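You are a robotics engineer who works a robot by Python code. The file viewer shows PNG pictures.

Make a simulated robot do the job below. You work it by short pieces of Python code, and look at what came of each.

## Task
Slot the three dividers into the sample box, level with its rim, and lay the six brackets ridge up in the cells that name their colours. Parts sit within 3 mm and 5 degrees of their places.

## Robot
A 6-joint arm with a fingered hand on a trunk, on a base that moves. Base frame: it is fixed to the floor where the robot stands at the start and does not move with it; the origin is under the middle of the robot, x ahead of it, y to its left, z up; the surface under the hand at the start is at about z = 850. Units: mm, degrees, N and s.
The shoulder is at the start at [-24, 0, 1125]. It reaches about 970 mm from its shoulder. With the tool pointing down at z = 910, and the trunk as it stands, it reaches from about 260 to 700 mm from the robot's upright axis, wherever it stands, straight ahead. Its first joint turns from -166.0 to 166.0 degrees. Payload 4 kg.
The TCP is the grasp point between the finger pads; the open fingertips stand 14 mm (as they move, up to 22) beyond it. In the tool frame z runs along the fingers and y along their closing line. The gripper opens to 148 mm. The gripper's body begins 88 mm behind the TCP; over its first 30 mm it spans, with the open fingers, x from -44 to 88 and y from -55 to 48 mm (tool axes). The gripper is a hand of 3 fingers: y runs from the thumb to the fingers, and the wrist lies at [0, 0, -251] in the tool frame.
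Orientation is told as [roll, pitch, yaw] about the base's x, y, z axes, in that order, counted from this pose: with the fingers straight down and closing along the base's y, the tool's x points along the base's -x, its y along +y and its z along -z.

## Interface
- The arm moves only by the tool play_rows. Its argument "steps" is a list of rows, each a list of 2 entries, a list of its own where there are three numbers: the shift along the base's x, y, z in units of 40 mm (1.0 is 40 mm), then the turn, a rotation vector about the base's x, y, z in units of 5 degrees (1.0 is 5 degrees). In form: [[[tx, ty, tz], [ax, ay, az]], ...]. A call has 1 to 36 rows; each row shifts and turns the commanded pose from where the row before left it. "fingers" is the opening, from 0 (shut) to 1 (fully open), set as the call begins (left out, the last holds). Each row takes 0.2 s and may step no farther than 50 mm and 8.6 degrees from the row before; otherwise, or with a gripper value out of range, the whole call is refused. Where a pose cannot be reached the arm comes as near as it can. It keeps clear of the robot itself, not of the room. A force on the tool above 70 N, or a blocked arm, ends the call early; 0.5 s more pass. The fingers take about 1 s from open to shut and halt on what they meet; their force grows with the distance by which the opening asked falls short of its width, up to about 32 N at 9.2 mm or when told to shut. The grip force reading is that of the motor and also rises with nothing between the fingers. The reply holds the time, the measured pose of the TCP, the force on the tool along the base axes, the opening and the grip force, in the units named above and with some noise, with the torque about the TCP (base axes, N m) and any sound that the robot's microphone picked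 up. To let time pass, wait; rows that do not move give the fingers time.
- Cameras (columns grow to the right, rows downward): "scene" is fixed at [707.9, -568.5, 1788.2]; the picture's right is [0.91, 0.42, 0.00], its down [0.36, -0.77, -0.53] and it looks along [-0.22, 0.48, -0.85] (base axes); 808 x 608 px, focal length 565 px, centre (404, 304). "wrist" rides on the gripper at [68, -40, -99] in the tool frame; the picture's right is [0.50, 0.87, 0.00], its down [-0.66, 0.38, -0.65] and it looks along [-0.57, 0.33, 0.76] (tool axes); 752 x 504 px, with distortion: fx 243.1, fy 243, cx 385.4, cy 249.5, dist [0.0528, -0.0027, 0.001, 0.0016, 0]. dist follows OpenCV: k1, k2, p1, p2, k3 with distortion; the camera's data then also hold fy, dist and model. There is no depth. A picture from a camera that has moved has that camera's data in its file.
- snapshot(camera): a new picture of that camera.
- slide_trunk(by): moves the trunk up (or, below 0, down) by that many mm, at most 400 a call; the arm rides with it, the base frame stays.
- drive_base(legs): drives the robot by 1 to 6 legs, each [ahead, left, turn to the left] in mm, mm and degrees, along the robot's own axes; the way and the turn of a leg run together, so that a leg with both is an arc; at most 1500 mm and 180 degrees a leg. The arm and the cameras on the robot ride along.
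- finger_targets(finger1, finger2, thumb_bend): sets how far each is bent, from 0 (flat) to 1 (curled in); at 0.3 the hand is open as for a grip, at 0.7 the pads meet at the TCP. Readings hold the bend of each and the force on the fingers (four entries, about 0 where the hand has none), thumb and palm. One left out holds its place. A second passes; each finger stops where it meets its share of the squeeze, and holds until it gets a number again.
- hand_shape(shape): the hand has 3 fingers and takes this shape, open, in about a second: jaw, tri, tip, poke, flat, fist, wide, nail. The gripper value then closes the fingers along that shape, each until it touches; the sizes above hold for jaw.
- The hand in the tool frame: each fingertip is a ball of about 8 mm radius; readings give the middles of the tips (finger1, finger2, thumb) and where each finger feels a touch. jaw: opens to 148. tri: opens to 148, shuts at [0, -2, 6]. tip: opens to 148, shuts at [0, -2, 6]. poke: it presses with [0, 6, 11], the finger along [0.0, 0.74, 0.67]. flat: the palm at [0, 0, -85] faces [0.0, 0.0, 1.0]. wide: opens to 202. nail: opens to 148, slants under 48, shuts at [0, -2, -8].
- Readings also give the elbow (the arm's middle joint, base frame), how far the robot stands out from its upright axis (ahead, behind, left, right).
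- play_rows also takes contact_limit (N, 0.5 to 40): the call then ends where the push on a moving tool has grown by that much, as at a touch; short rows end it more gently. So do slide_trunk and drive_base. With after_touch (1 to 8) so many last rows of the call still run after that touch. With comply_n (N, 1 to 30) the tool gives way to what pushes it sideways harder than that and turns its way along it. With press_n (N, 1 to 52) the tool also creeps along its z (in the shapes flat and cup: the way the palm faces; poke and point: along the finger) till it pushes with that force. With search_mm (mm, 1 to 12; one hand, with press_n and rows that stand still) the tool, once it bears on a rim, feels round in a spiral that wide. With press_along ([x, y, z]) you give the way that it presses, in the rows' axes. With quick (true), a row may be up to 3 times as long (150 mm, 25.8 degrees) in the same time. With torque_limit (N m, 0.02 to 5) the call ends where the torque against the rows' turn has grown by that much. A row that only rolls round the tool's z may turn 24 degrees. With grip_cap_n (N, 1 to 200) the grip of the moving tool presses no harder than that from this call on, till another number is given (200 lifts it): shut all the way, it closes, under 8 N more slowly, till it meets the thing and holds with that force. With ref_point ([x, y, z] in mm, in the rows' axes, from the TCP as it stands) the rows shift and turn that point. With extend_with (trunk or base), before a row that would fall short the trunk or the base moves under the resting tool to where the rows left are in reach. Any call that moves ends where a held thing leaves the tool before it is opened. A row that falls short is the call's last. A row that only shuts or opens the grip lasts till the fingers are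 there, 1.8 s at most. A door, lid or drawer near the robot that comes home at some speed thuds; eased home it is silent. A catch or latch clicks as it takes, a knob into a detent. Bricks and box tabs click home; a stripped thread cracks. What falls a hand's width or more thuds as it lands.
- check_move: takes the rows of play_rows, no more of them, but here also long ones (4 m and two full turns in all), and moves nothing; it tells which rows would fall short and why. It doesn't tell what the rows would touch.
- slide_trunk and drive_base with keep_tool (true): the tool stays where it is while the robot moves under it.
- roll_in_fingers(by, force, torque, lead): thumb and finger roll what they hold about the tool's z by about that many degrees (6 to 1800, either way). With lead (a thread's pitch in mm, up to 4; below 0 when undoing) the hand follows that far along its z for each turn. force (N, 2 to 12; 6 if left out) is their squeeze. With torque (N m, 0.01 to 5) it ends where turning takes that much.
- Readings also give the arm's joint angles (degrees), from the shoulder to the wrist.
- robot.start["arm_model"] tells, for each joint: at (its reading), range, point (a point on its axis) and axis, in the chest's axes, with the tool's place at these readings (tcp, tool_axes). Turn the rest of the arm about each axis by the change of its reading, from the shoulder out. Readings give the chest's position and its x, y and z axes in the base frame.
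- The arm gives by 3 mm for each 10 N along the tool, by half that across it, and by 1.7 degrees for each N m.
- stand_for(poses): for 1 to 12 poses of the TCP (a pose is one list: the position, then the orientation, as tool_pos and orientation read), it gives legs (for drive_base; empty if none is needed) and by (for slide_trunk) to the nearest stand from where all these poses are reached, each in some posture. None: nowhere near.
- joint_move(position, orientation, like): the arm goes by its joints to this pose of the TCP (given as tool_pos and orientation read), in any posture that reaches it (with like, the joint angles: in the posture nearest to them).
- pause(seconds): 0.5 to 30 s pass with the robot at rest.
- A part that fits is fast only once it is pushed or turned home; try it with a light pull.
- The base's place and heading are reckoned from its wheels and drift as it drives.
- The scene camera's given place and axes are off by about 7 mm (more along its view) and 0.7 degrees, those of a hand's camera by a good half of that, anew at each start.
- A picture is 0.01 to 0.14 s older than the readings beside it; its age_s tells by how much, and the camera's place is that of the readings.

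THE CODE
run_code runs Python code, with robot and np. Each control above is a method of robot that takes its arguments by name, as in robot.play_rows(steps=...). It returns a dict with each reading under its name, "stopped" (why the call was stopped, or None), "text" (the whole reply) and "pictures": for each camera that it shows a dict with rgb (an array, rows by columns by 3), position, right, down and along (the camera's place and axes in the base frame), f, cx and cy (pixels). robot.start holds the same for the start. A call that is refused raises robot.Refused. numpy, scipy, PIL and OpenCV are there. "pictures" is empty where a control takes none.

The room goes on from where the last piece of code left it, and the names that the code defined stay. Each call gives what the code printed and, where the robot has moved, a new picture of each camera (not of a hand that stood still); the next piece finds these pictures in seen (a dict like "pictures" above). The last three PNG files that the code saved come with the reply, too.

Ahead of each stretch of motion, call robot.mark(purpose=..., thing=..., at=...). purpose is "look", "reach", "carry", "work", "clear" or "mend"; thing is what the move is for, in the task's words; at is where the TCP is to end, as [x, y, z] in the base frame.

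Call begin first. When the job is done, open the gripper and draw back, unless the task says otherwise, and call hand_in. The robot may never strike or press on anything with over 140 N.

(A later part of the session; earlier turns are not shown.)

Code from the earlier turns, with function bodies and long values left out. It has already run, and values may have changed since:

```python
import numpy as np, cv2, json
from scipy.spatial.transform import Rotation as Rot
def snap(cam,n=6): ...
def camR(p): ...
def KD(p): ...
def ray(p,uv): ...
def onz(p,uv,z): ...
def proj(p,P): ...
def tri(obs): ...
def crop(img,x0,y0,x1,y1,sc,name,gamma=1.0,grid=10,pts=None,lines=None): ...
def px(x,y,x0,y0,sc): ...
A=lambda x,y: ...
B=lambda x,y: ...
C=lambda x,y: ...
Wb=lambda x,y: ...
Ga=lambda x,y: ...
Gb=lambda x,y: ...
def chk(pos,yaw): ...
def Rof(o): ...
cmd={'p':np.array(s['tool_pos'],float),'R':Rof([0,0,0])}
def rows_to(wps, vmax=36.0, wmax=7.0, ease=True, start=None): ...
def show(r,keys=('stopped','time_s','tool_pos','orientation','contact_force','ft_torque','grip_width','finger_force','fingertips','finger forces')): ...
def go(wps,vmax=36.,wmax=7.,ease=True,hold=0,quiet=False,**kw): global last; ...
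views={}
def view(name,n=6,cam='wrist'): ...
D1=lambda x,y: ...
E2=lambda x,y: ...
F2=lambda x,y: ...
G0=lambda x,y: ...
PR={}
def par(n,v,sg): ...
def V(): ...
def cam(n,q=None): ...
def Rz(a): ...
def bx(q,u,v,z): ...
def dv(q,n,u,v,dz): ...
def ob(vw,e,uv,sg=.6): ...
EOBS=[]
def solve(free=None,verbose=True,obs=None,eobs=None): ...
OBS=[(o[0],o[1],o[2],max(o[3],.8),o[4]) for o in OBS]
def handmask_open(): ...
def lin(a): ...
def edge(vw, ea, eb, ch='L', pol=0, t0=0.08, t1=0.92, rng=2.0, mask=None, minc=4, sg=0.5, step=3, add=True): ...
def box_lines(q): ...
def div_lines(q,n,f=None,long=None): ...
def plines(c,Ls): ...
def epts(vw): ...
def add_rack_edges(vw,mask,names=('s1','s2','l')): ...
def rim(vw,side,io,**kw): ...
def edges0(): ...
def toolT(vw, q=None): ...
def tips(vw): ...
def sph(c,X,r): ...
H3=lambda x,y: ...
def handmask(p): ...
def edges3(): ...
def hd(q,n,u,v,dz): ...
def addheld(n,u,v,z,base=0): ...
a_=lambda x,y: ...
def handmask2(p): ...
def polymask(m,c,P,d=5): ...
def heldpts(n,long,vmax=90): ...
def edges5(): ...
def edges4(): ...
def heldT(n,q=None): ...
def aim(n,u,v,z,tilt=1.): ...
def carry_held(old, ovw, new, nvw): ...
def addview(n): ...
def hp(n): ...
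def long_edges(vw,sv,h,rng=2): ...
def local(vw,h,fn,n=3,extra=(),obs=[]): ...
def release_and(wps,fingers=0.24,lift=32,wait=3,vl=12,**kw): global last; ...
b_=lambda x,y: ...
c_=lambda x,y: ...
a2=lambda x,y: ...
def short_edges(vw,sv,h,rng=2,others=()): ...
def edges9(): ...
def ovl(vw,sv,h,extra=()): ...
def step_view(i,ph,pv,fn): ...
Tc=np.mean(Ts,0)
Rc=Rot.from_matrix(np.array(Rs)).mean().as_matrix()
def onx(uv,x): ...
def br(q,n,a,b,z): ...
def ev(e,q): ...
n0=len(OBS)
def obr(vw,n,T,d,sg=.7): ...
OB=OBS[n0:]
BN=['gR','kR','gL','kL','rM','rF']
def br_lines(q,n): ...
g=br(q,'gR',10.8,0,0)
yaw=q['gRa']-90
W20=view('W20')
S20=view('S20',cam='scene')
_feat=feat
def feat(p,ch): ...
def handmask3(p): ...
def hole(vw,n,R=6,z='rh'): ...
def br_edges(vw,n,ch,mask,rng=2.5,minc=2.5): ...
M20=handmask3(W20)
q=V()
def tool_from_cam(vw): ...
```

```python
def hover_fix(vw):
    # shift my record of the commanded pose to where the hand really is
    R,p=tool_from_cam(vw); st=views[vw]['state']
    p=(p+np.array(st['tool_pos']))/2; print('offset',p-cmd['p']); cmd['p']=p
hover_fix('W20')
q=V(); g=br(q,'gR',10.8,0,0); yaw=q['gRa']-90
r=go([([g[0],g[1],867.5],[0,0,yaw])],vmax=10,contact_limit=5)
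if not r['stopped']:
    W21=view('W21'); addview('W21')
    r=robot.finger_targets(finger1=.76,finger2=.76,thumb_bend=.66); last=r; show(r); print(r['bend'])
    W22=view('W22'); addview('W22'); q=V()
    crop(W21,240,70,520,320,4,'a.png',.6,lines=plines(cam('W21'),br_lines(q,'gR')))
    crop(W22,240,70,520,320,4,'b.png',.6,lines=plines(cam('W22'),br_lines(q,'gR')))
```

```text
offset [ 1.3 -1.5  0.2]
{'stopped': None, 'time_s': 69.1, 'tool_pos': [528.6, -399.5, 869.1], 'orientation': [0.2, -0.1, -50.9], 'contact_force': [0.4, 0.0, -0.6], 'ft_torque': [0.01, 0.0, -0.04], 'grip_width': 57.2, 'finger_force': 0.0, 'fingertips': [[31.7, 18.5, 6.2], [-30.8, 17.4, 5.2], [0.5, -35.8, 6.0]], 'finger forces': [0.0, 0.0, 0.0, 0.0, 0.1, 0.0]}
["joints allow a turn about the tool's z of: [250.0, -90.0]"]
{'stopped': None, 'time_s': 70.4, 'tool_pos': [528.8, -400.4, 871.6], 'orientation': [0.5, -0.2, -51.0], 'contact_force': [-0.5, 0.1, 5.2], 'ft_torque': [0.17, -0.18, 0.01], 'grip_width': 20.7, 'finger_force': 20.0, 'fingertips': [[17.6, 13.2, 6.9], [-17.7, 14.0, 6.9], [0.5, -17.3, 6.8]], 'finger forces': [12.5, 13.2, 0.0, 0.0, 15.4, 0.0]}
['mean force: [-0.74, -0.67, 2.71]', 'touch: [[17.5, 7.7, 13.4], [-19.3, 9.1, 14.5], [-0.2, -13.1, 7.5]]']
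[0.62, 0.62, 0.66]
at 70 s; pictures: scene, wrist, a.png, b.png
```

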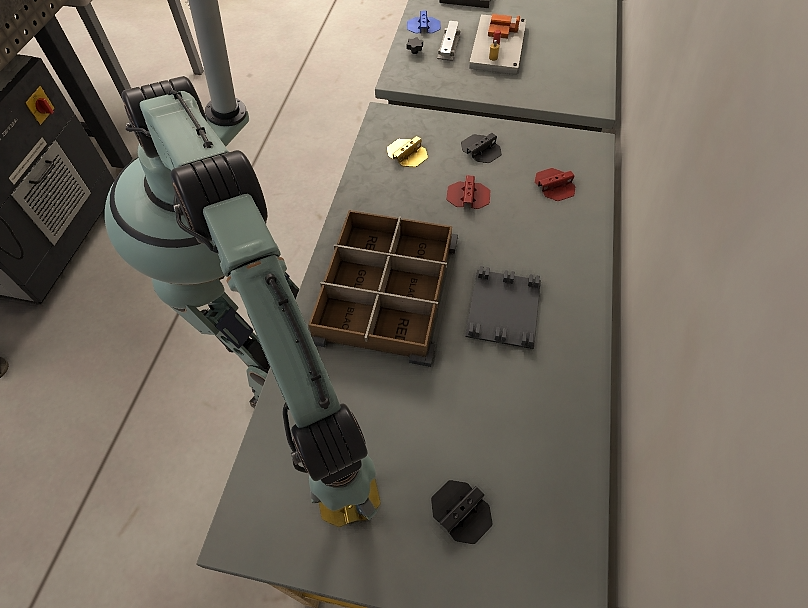

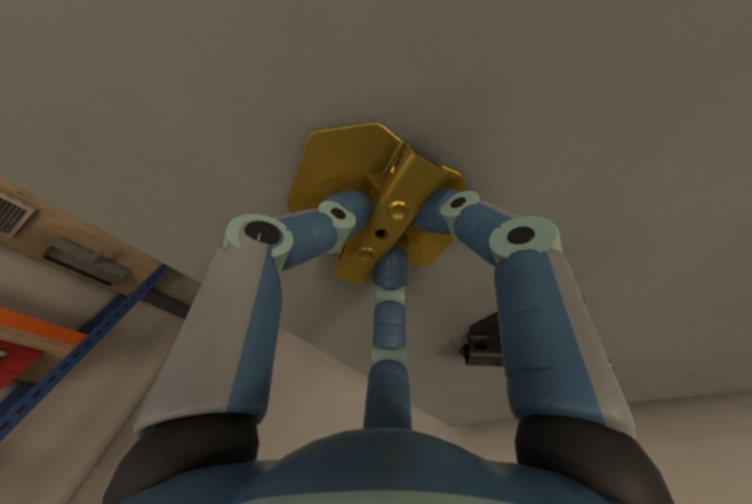

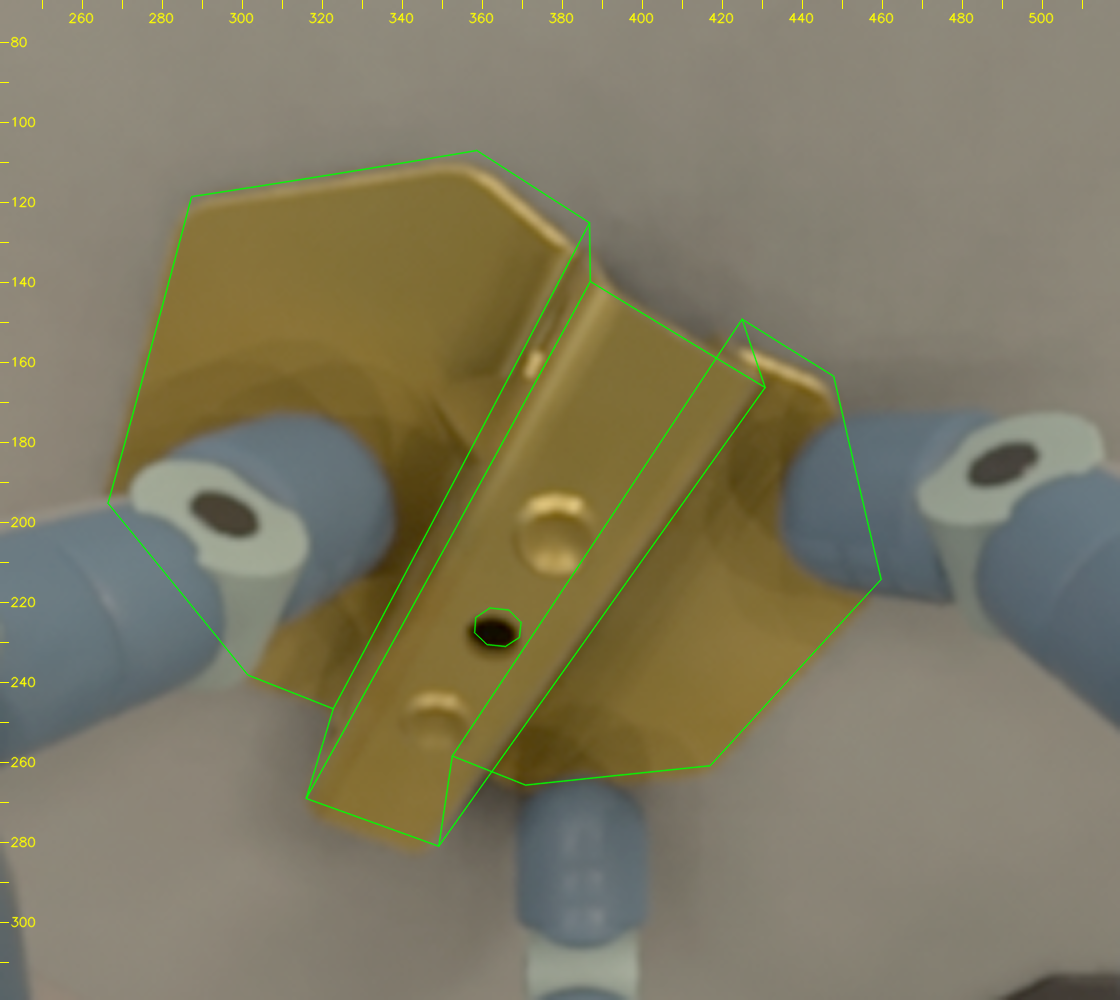

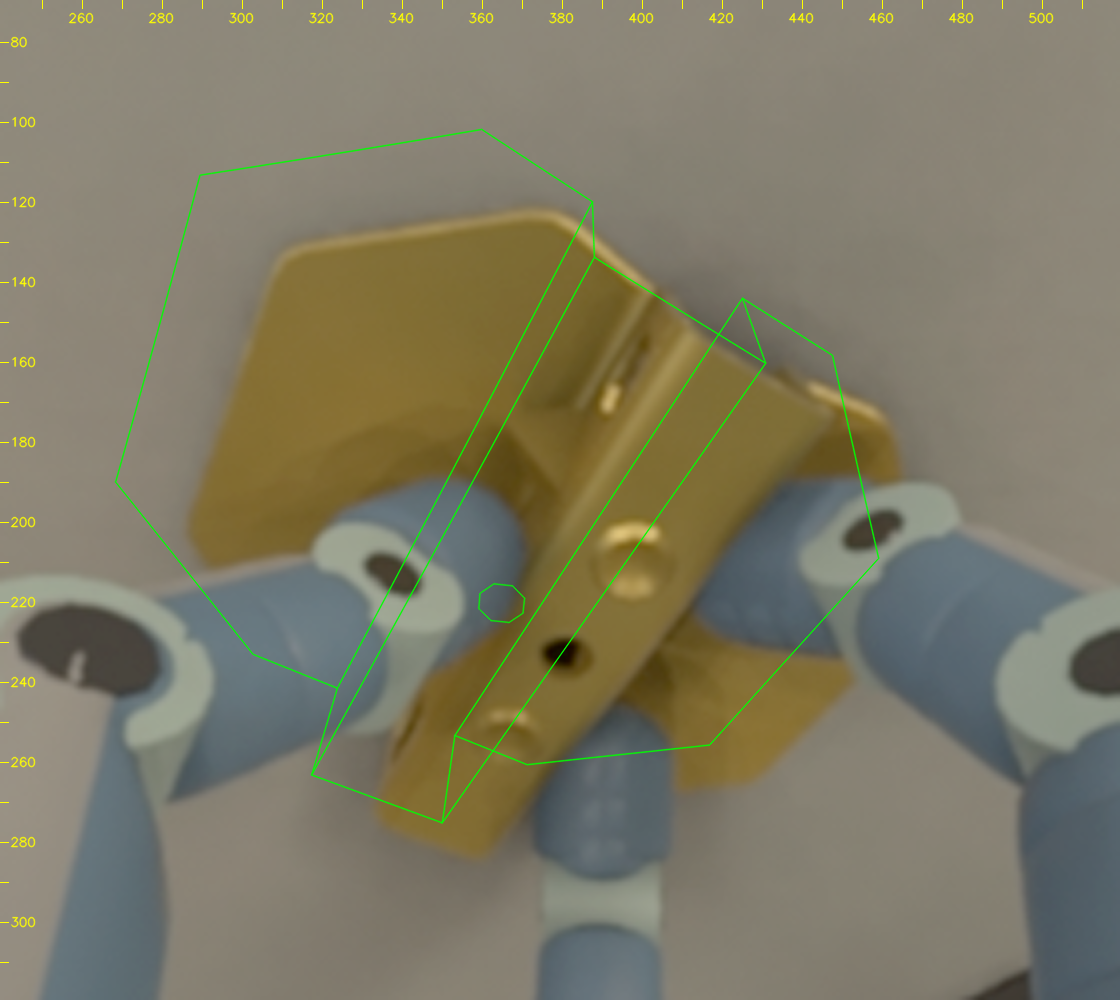

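```python
ydir=Rz(yaw)@[0,1,0]
robot.mark(purpose='mend',thing='gold bracket',at=(cmd['p']+9.5*ydir).tolist())
r=robot.finger_targets(finger1=.58,finger2=.58,thumb_bend=.53); last=r; show(r)
W23=view('W23'); addview('W23')
par('Fr',41.3,1); par('Fi',39,1)
def br_lines(q,n):
    f=lambda *a:br(q,n,*a); Fw,Fl,fa,fb,rw,rh,ft,Fr,Fi=[q[k] for k in('Fw','Fl','fa','fb','rw','rh','ft','Fr','Fi')]; L=[]
    for s_ in(1,-1):
        L.append([f(s_*a,b,ft) for a,b in((rw,Fi),(fa,Fl),(Fw,fb),(Fw,-fb),(fa,-Fl),(rw,-Fi),(rw,Fi))])
        L.append([f(rw,s_*Fi,ft),f(rw,s_*Fr,rh),f(-rw,s_*Fr,rh),f(-rw,s_*Fi,ft)]); L.append([f(s_*rw,Fr,rh),f(s_*rw,-Fr,rh)])
    th=np.linspace(0,2*np.pi,9); L.append([f(3*np.cos(t_),3*np.sin(t_),rh) for t_ in th])
    return L
def br_edges(vw,n,ch,mask,rng=2.5,minc=2.5):
    E=lambda a,b,**k:edge(vw,f"br('{n}',{a})",f"br('{n}',{b})",**{**dict(mask=mask,minc=minc,rng=rng,ch=ch,step=2,t0=.15,t1=.85),**k})
    for s_ in('','-'):
        P=[f'{s_}fa,Fl,ft',f'{s_}Fw,fb,ft',f'{s_}Fw,-fb,ft',f'{s_}fa,-Fl,ft']
        for a,b in zip(P[:-1],P[1:]): E(a,b)
        E(f'{s_}rw,Fi,ft',f'{s_}fa,Fl,ft',t0=.45)
    E('-rw,-Fr,rh','rw,-Fr,rh',t0=.25,t1=.75); E('-rw,Fr,rh','rw,Fr,rh',t0=.25,t1=.75)
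for k in 'xyz': PR['W21t'+k][2]=.8
ob('W21',"br('gR',0,0,rh)",hole('W21','gR'),.5); OB.append(OBS[-1])
for it in range(3):
    EOBS.clear(); br_edges('W20','gR','Y',M20); br_edges('W21','gR','Y',handmask3(W21),rng=3)
    solve(free=[n+k for n in BN for k in 'xya']+['Fw','Fl','fa','fb','rh','ztab','Fr','Fi']+[w+a+k for w in('W20','W21') for a in 'tr' for k in 'xyz'],obs=OB,verbose=it==2)
print(tool_from_cam('W21')[1],cmd['p'])
crop(W23,240,70,520,320,4,'a.png',.6,lines=plines(cam('W23'),br_lines(V(),'gR')))
```

```text
{'stopped': None, 'time_s': 71.5, 'tool_pos': [528.8, -399.8, 870.2], 'orientation': [0.1, 0.1, -50.9], 'contact_force': [-0.5, -0.4, 0.5], 'ft_torque': [0.01, 0.01, 0.01], 'grip_width': 48.1, 'finger_force': 0.0, 'fingertips': [[28.4, 15.7, 5.9], [-27.9, 17.5, 6.1], [0.2, -40.0, 5.7]], 'finger forces': [0.0, 0.1, 0.0, 0.0, 0.0, 0.0]}
['mean force: [0.24, -0.16, 1.22]']
rms 0.46395110499077913
Fw=48.57(0.17), Fl=40.31(0.19), fa=23.95(0.20), fb=21.09(0.16), rh=20.74(0.21), ztab=848.50(0.56), gRx=520.14(0.35), gRy=-408.53(0.34), gRa=39.46(0.14), kRx=701.44(0.37), kRy=-344.05(0.41), kRa=-22.50(0.47), gLx=276.16(0.29), gLy=371.48(1.00), gLa=-18.16(0.50), kLx=434.45(0.75), kLy=458.31(1.10), kLa=-23.64(1.10), rMx=461.05(0.31), rMy=303.80(0.62), rMa=17.31(0.40), rFx=628.96(0.59), rFy=416.76(1.00), rFa=-42.35(0.84), Fr=41.42(0.15), Fi=38.56(0.28)
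[ 528.7 -400.   867.9] [ 528.4 -401.5  867.5]
at 72 s; pictures: scene, wrist, a.png
```

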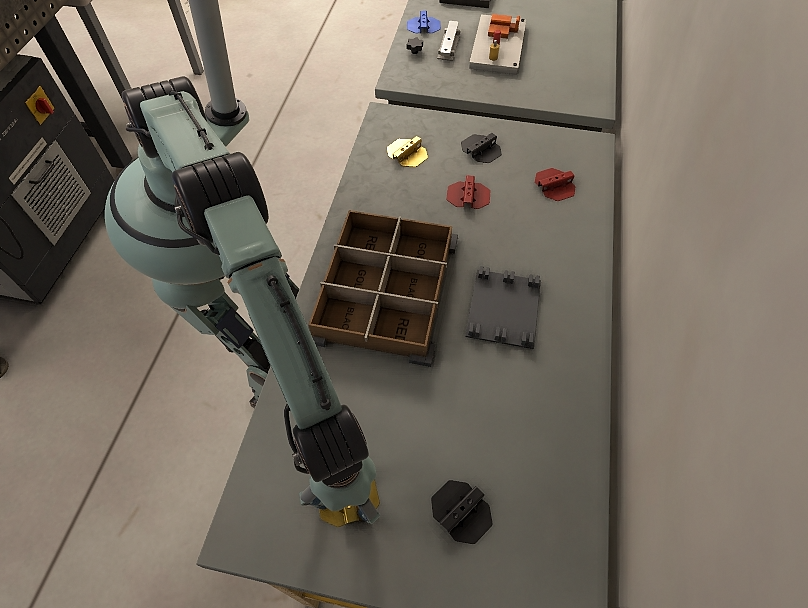

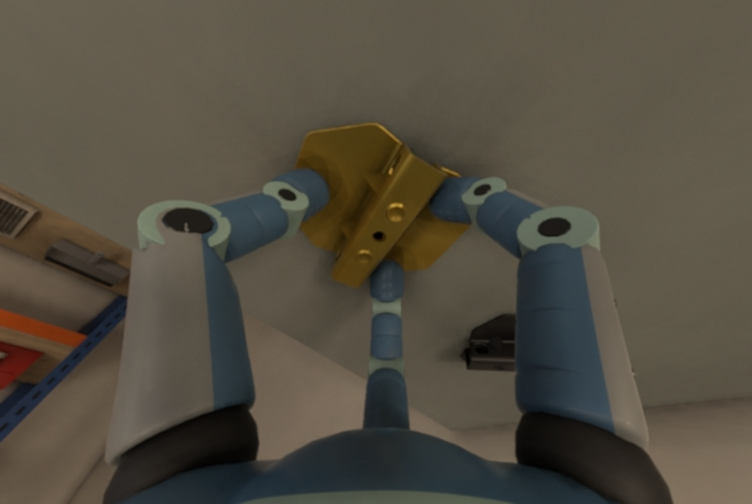

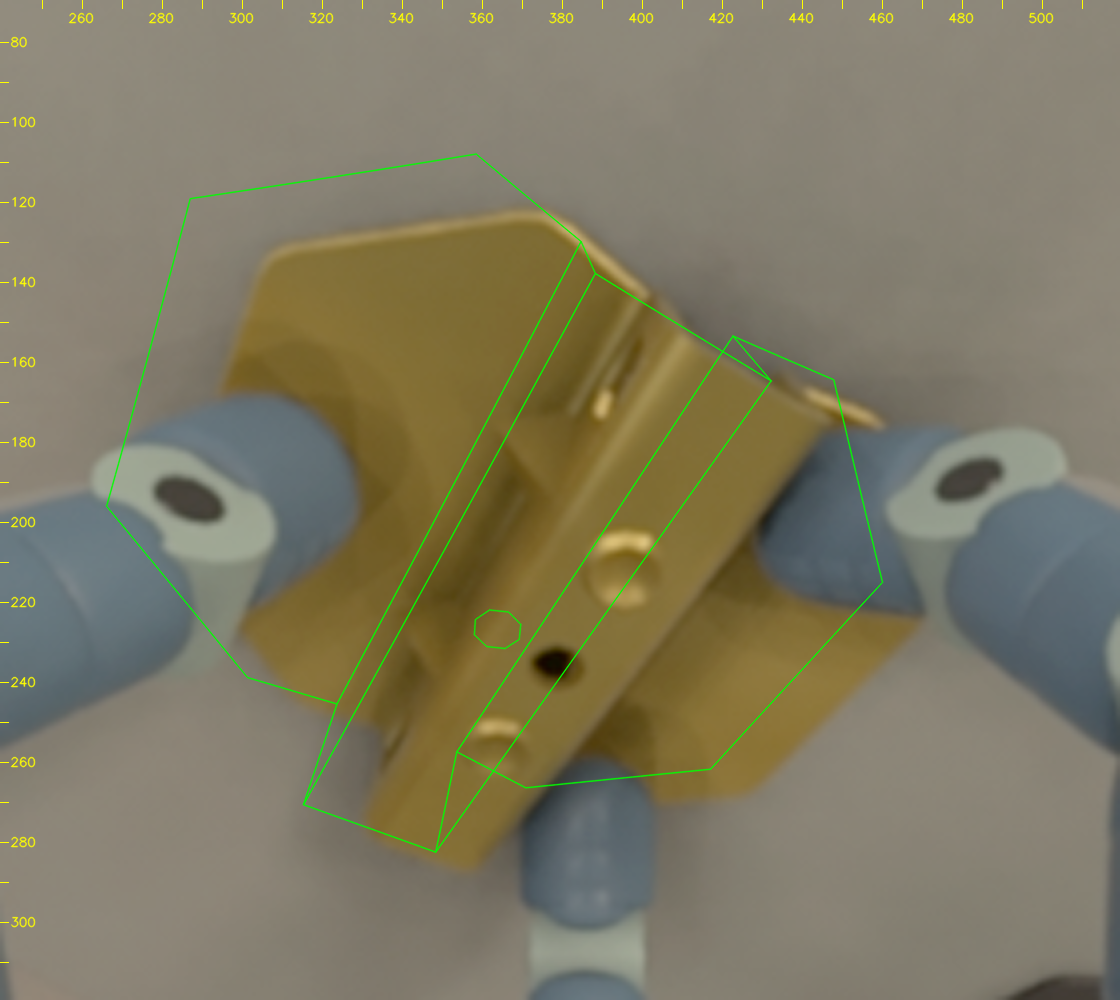

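```python
def refit_br(vw,n,ch,guess=None,rngs=(5,3,2.5),sg=5,camfree=False):
    if guess is not None:
        for k,v in zip('xya',guess): par(n+k,v,sg)
    for k in 'xya': PR[n+k][1]=PR[n+k][0]; PR[n+k][2]=sg
    m=handmask3(views[vw]); ob(vw,f"br('{n}',0,0,rh)",hole(vw,n,R=8),.7); o_=[OBS.pop()]
    EOBS.clear(); solve(free=[n+k for k in 'xy'],obs=o_,verbose=False)
    for i,rg in enumerate(rngs):
        EOBS.clear(); br_edges(vw,n,ch,m,rng=rg); solve(free=[n+k for k in 'xya'],obs=o_,verbose=i==len(rngs)-1)
    crop(views[vw],240,70,520,320,4,'a.png',.6,lines=plines(cam(vw),br_lines(V(),n)),pts=epts(vw))
def in_tool(vw,n):
    q=V(); R,p=tool_from_cam(vw); c=R.T@(br(q,n,0,0,0)-p); a=R.T@(br(q,n,1,0,0)-br(q,n,0,0,0)); b=R.T@(br(q,n,0,1,0)-br(q,n,0,0,0))
    print('bracket in tool',c,'yaw',np.degrees(np.arctan2(-a[0],a[1])).round(1),'tilt a,b',np.degrees(np.arcsin([a[2],b[2]]))); return c
q=V(); g0=br(q,'gR',9.5,0,0)
refit_br('W23','gR2','Y',(g0[0],g0[1],q['gRa'])); in_tool('W23','gR2')
q=V(); R,p=tool_from_cam('W23'); want=br(q,'gR2',12.5,0,0); d=want-p; d[2]=0; print(d)
yaw=q['gR2a']-90+.2
go([(cmd['p']+d,[0,0,yaw])],vmax=5)
r=robot.finger_targets(finger1=.69,finger2=.69,thumb_bend=.55); last=r; show(r)
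W24=view('W24'); addview('W24')
crop(W24,240,70,520,320,4,'b.png',.6,lines=plines(cam('W24'),br_lines(V(),'gR2')))
```

```text
rms 1.1486646972879417
gR2x=527.13(0.07), gR2y=-403.67(0.07), gR2a=38.98(0.18)
bracket in tool [-1.6 -3.3 20.6] yaw 0.1 tilt a,b [ 0.1 -0.1]
[8.2 4.6 0. ]
{'stopped': None, 'time_s': 72.4, 'tool_pos': [537.4, -397.8, 868.3], 'orientation': [0.1, 0.1, -50.9], 'contact_force': [0.9, -0.4, 0.1], 'ft_torque': [-0.01, 0.03, 0.0], 'grip_width': 47.7, 'finger_force': 0.0, 'fingertips': [[28.4, 15.7, 5.9], [-27.7, 15.5, 5.8], [0.2, -40.0, 5.7]], 'finger forces': [0.1, 0.0, 0.0, 0.1, 0.0, 0.0]}
["joints allow a turn about the tool's z of: [240.0, -90.0]"]
{'stopped': None, 'time_s': 73.7, 'tool_pos': [537.4, -397.7, 868.2], 'orientation': [0.1, 0.1, -50.9], 'contact_force': [-1.0, -0.2, 0.2], 'ft_torque': [0.01, -0.03, -0.02], 'grip_width': 27.2, 'finger_force': 0.7, 'fingertips': [[8.7, 5.1, 6.9], [-4.9, 1.7, 4.7], [0.1, -36.4, 6.3]], 'finger forces': [0.0, 0.0, 0.1, 0.0, 0.4, 0.0]}
['mean force: [-0.06, -0.18, 0.19]', 'touch: [-, -, [0.1, -28.7, 5.9]]']
at 74 s; pictures: scene, wrist, a.png, b.png
```

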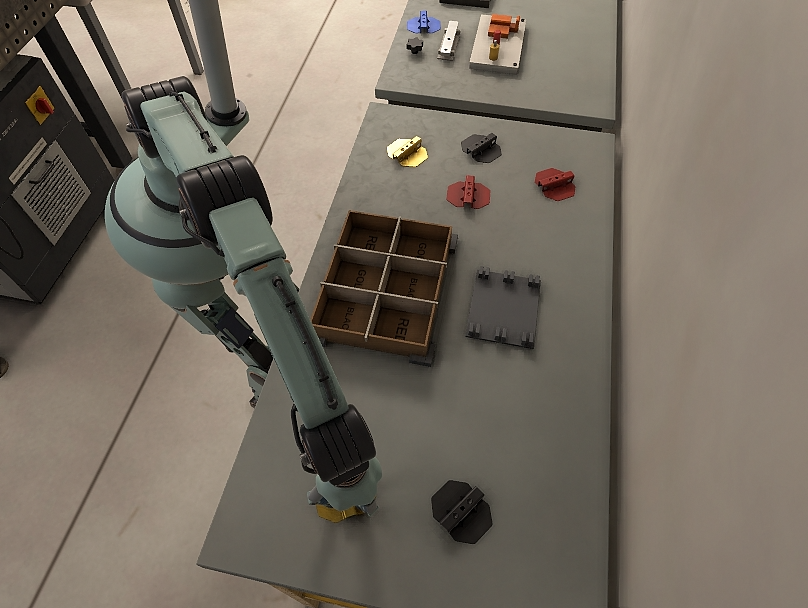

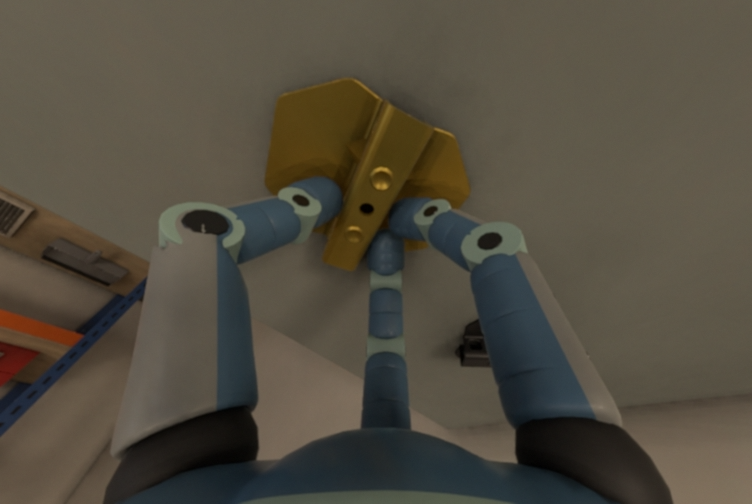

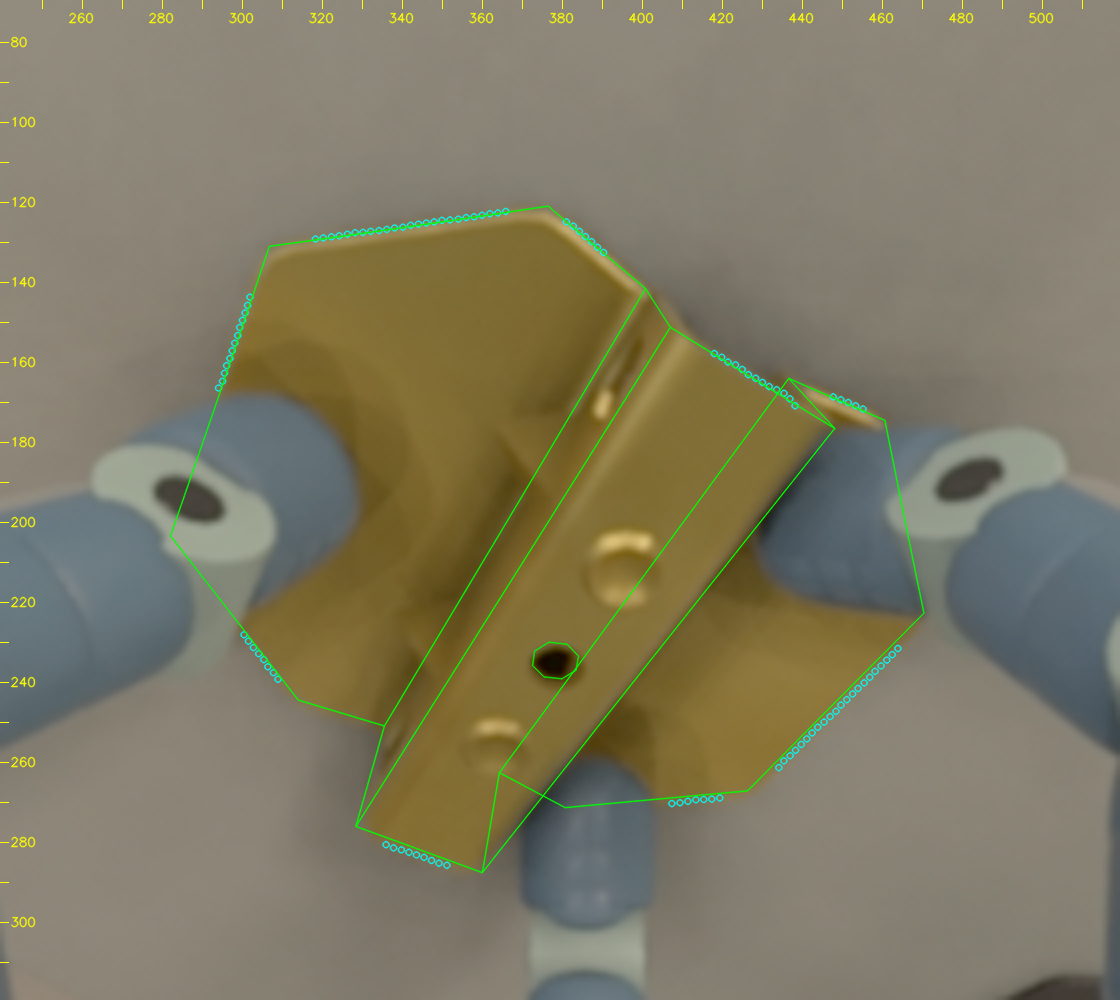

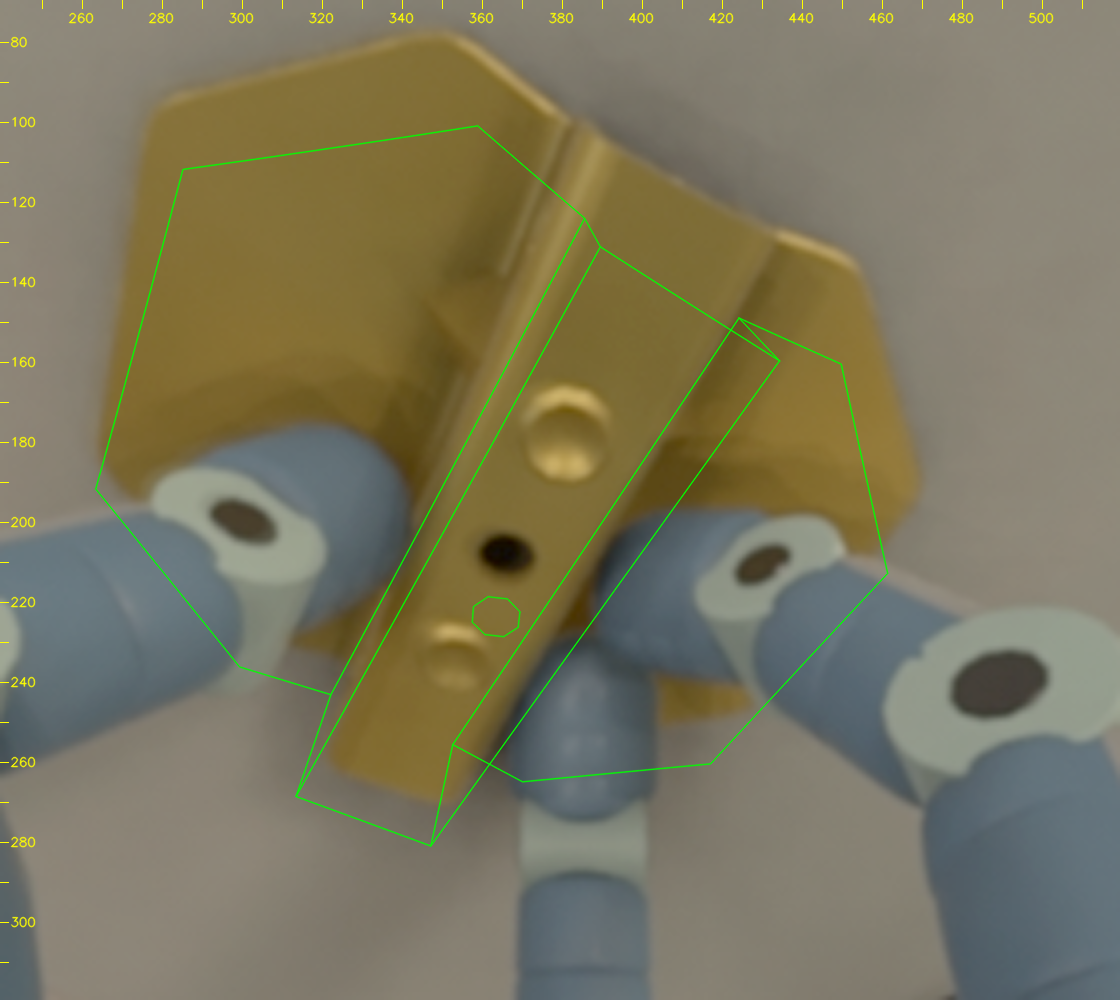

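```python
q=V(); g0=br(q,'gR2',-3.5,8,0)
refit_br('W24','gR3','Y',(g0[0],g0[1],q['gR2a']-4),rngs=(7,5,3,2.5)); in_tool('W24','gR3')
print(last['bend'])
```

```text
rms 0.2881949966320818
gR3x=519.83(0.05), gR3y=-399.10(0.05), gR3a=43.59(0.12)
bracket in tool [  9.5 -15.9  19.4] yaw -4.5 tilt a,b [0.1 0. ]
[0.68, 0.71, 0.55]
at 74 s; pictures: a.png
```

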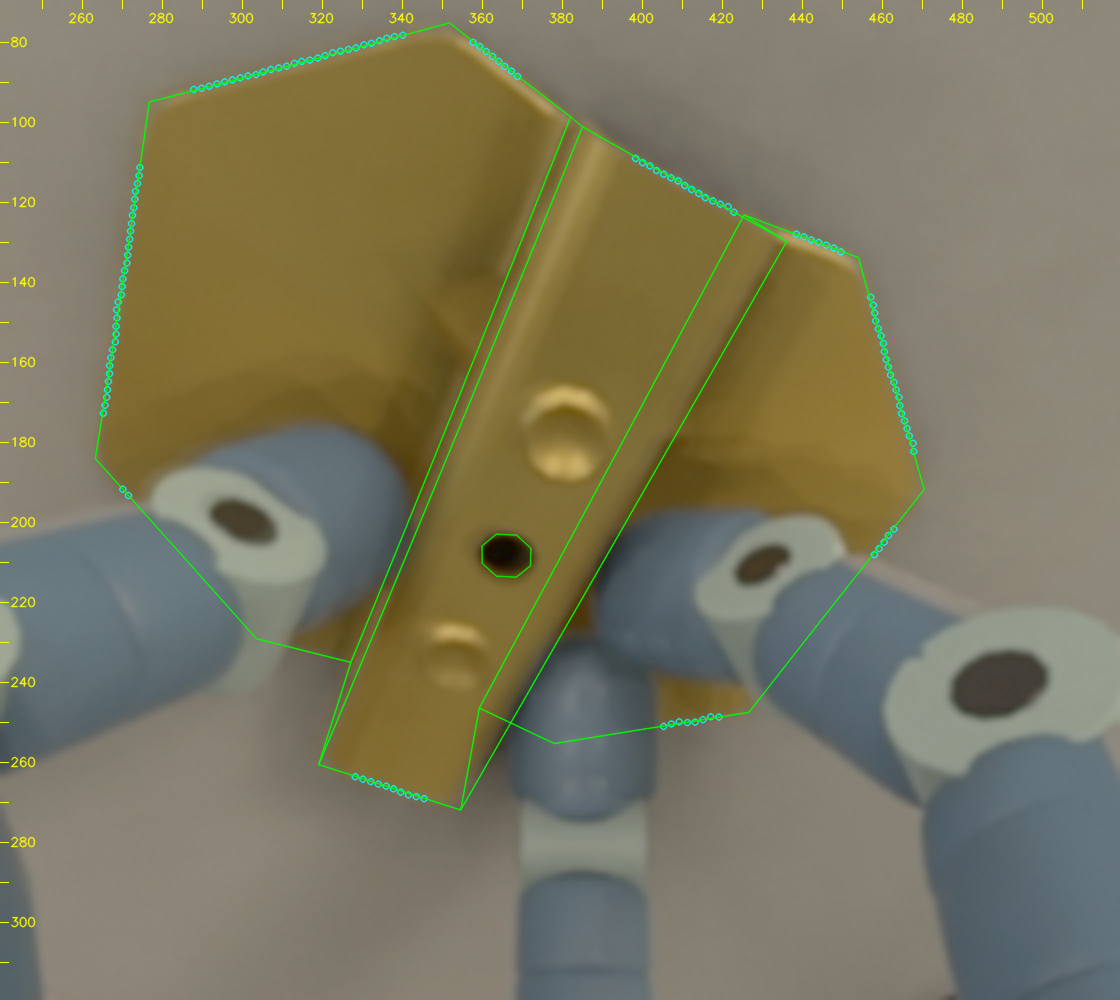

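```python
r=robot.finger_targets(finger1=.70,finger2=.70,thumb_bend=.52); last=r; show(r)
q=V(); R,p=tool_from_cam('W24'); want=br(q,'gR3',18.3,0,0); d=want-p; d[2]=0; print(d)
yaw0=yaw; yaw=q['gR3a']-90
go([(cmd['p']+Rz(yaw0)@[0,2.8,0]+[0,0,.5],[0,0,yaw0+1]),(cmd['p']+d,[0,0,yaw])],vmax=4)
W25=view('W25'); addview('W25')
refit_br('W25','gR4','Y',(q['gR3x'],q['gR3y'],q['gR3a'])); in_tool('W25','gR4')
```

```text
{'stopped': None, 'time_s': 75.0, 'tool_pos': [537.6, -397.6, 868.3], 'orientation': [0.1, 0.1, -50.9], 'contact_force': [-0.2, 0.0, -0.2], 'ft_torque': [0.0, 0.01, 0.01], 'grip_width': 31.8, 'finger_force': 0.1, 'fingertips': [[8.7, 4.3, 6.5], [-6.8, 4.0, 6.8], [-0.3, -41.9, 5.4]], 'finger forces': [0.0, 0.0, 0.1, 0.0, 0.0, 0.1]}
['mean force: [-0.11, 0.02, -0.07]']
[-5. 10.  0.]
{'stopped': None, 'time_s': 76.5, 'tool_pos': [531.7, -386.6, 868.7], 'orientation': [0.1, -0.1, -46.6], 'contact_force': [0.5, -0.8, 0.2], 'ft_torque': [-0.04, 0.0, -0.03], 'grip_width': 31.8, 'finger_force': 0.1, 'fingertips': [[8.7, 4.3, 6.5], [-6.8, 4.0, 6.8], [-0.3, -41.9, 5.4]], 'finger forces': [0.1, 0.1, 0.0, 0.1, 0.0, 0.0]}
["joints allow a turn about the tool's z of: [250.0, -90.0]"]
rms 1.2195861104617363
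gR4x=519.02(0.06), gR4y=-399.35(0.07), gR4a=43.97(0.15)
bracket in tool [ -0.3 -18.2  20.4] yaw -0.6 tilt a,b [ 0.2 -0.2]
at 77 s; pictures: scene, wrist, a.png
```

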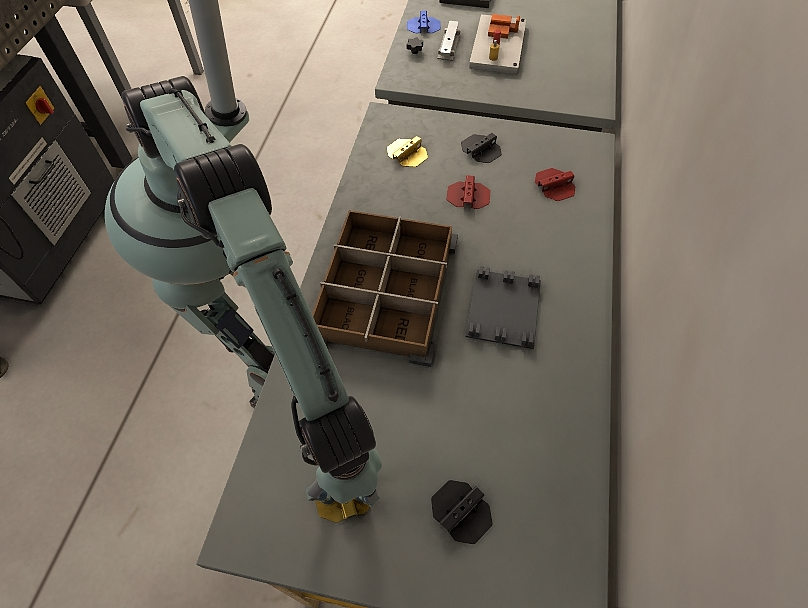

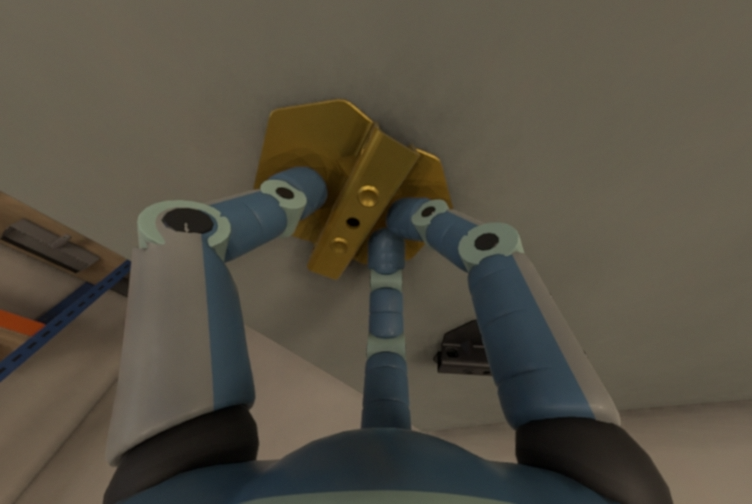

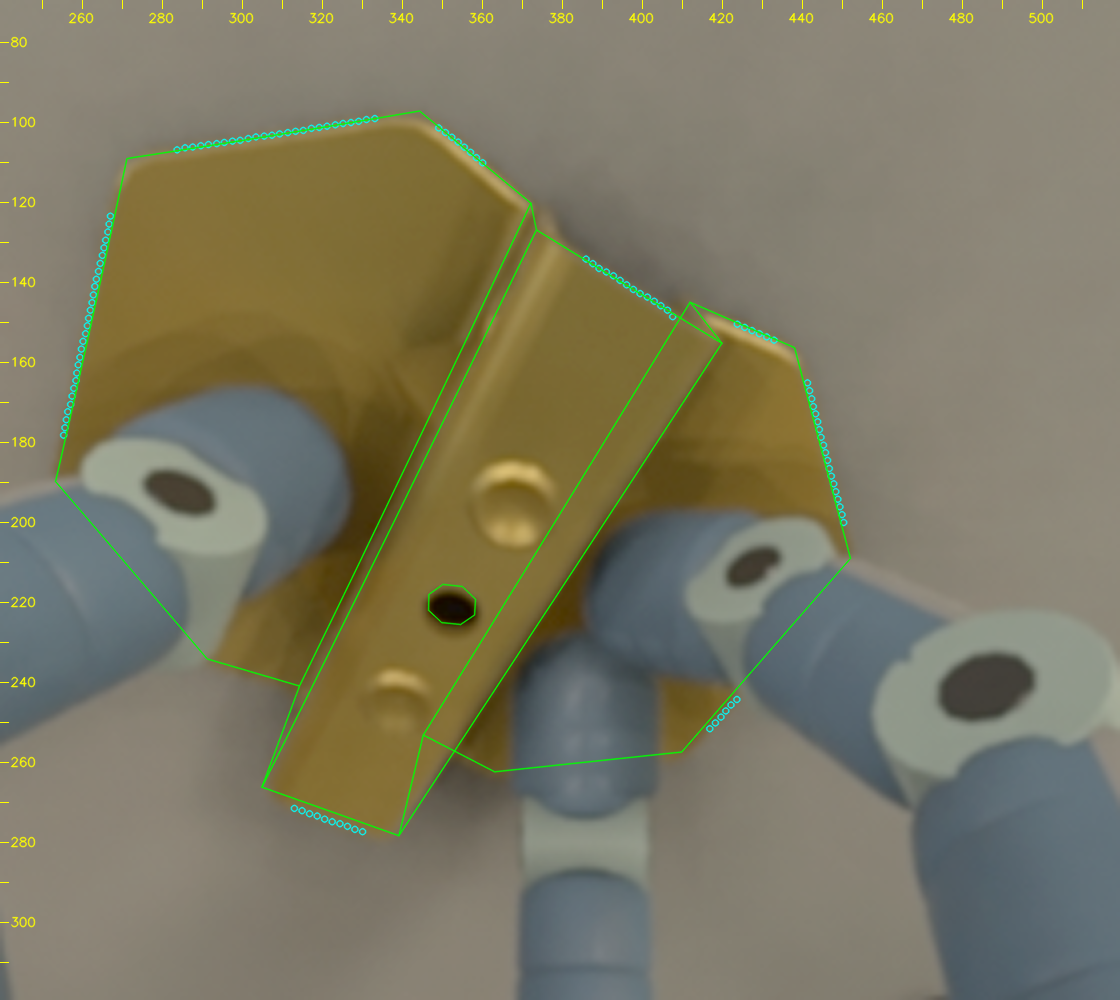

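```python
robot.mark(purpose='reach',thing='gold bracket',at=cmd['p'].tolist())
r=robot.finger_targets(finger1=.72,finger2=.72,thumb_bend=.66); last=r; show(r); print(r['bend'])
W26=view('W26'); addview('W26')
def addbr6(n,x,y,z,a,pa=0,pb=0):
    par(n+'x',x,5);par(n+'y',y,5);par(n+'z',z,3);par(n+'a',a,5);par(n+'pa',pa,4);par(n+'pb',pb,4)
def fit_held(vw,n,ch,rngs=(6,4,2.5,2),R=8,draw=True,minc=2.5):
    m=handmask3(views[vw]); ob(vw,f"br('{n}',0,0,rh)",hole(vw,n,R=R),.7); o_=[OBS.pop()]
    EOBS.clear(); solve(free=[n+k for k in 'xy'],obs=o_,verbose=False)
    for i,rg in enumerate(rngs):
        EOBS.clear(); br_edges(vw,n,ch,m,rng=rg,minc=minc); solve(free=[n+k for k in('x','y','z','a','pa','pb')],obs=o_,verbose=i==len(rngs)-1)
    if draw: crop(views[vw],240,70,520,320,4,'a.png',.6,lines=plines(cam(vw),br_lines(V(),n)),pts=epts(vw))
q=V(); g0=br(q,'gR4',5,0,0); addbr6('b26',*g0,q['gR4a']); fit_held('W26','b26','Y'); in_tool('W26','b26')
```

```text
{'stopped': None, 'time_s': 77.8, 'tool_pos': [531.9, -387.0, 870.8], 'orientation': [-0.3, -0.1, -46.8], 'contact_force': [-0.5, -0.4, 3.7], 'ft_torque': [-0.16, 0.19, 0.01], 'grip_width': 15.3, 'finger_force': 35.5, 'fingertips': [[6.3, 7.8, 6.0], [-6.9, 8.5, 5.2], [-0.4, -21.3, 9.3]], 'finger forces': [17.3, 18.1, 0.1, 0.1, 34.2, 0.0]}
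['mean force: [-0.68, -0.63, 2.38]', 'touch: [[5.3, 4.0, 6.0], [-5.5, 3.5, 4.8], [0.1, -18.3, 10.0]]']
[0.69, 0.7, 0.66]
rms 0.9412594281555461
b26x=520.79(0.40), b26y=-392.49(0.14), b26z=850.66(0.47), b26a=47.07(0.68), b26pa=-3.59(0.84), b26pb=-8.91(0.41)
bracket in tool [  3.7 -12.5  18.9] yaw -4.0 tilt a,b [-9.2  3.4]
at 78 s; pictures: scene, wrist, a.png
```

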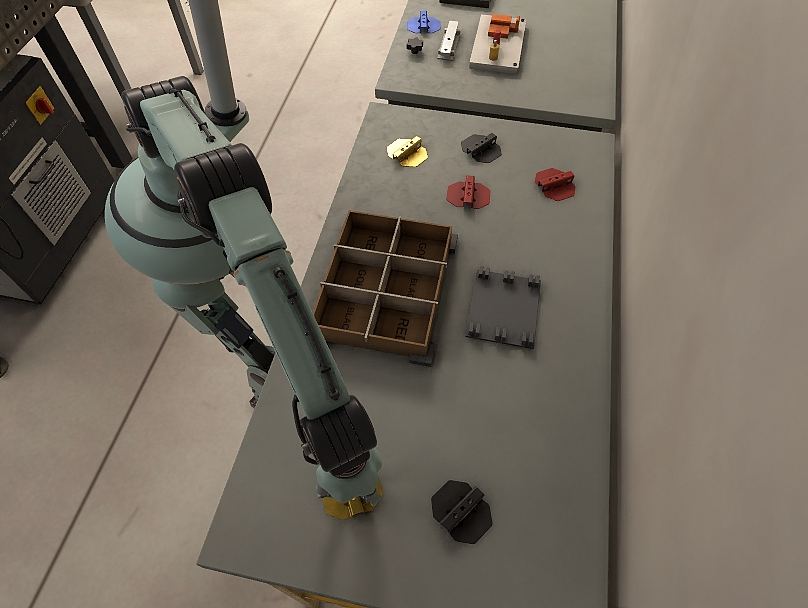

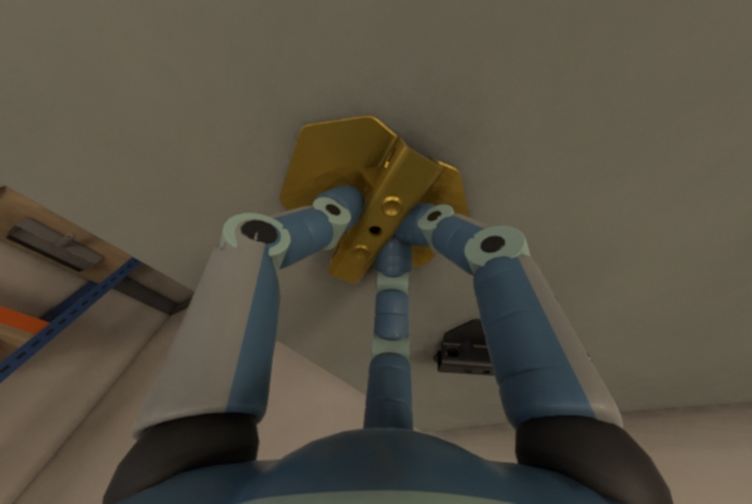

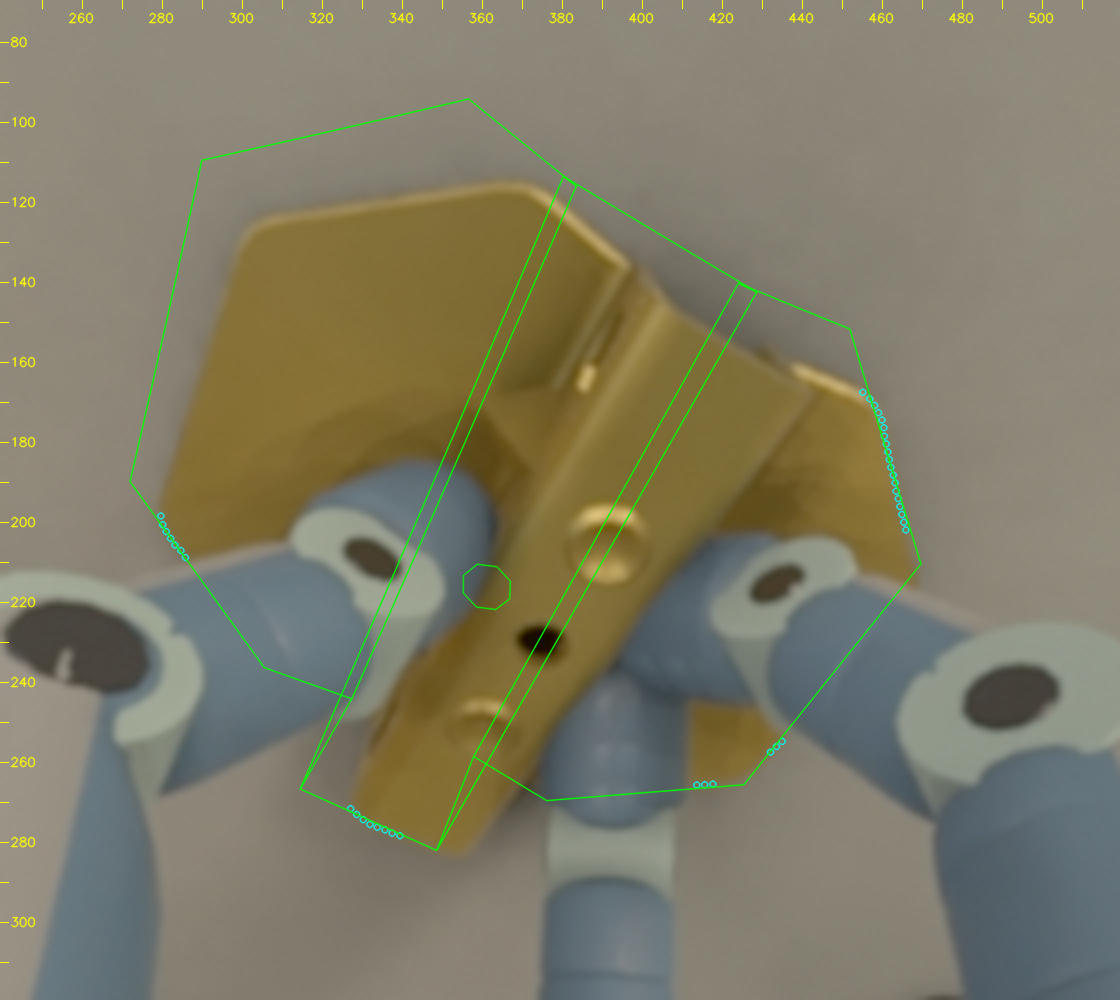

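```python
q=V(); g0=br(q,'gR4',11,0,0); addbr6('b26',*g0,q['gR4a']); fit_held('W26','b26','Y',draw=False); cc=in_tool('W26','b26')
q=V(); yawB=q['bth']-90
tgt=bx(q,-54-cc[1],0,932)
robot.mark(purpose='carry',thing='gold bracket',at=[tgt[0],tgt[1],874])
p0=cmd['p'].copy()
go([(p0+[0,0,25],[0,0,yaw]),(p0+[-12,30,62],[0,0,yaw-2]),([440,-200,950],[0,0,-62]),(tgt+[5,-25,10],[0,0,yawB]),(tgt,[0,0,yawB])],vmax=30)
W27=view('W27'); S27=view('S27',cam='scene'); addview('W27')
def carry_br(old,ovw,new,nvw):
    q=V(); o=br(q,old,0,0,0); R=np.array([br(q,old,1,0,0)-o,br(q,old,0,1,0)-o,br(q,old,0,0,1)-o]).T
    c0,c1=cam(ovw),cam(nvw); M=camR(c1)@camR(c0).T; R=M@R; o=c1['position']+M@(o-c0['position'])
    a=np.degrees(np.arctan2(R[1,0],R[0,0])); rv=Rot.from_matrix(Rz(-a)@R).as_rotvec(degrees=True); addbr6(new,*o,a,rv[0],rv[1])
carry_br('b26','W26','b27','W27'); q=V()
crop(W27,150,30,620,380,3,'a.png',.6,lines=plines(cam('W27'),br_lines(q,'b27')+box_lines(q)))
crop(S27,300,200,420,340,9,'b.png',.7)
```

```text
rms 0.1701354964499526
b26x=528.07(0.08), b26y=-390.70(0.08), b26z=849.00(0.16), b26a=43.81(0.16), b26pa=-0.31(0.19), b26pb=-0.51(0.24)
bracket in tool [ 0.  -6.  20.6] yaw -0.5 tilt a,b [-0.8  0.2]
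{'stopped': None, 'time_s': 81.7, 'tool_pos': [355.0, -12.4, 930.3], 'orientation': [0.2, 0.1, -77.1], 'contact_force': [0.3, -0.1, -1.4], 'ft_torque': [0.0, 0.0, 0.02], 'grip_width': 15.2, 'finger_force': 32.5, 'fingertips': [[5.7, 7.3, 5.0], [-5.8, 6.9, 4.8], [-0.7, -21.7, 8.0]], 'finger forces': [17.6, 18.3, 0.0, 0.1, 30.0, 0.0]}
['touch: [[4.5, 2.8, 6.2], [-5.1, 2.5, 6.7], [0.1, -17.5, 8.4]]', "joints allow a turn about the tool's z of: [180.0, -150.0]"]
at 82 s; pictures: scene, wrist, a.png, b.png
```

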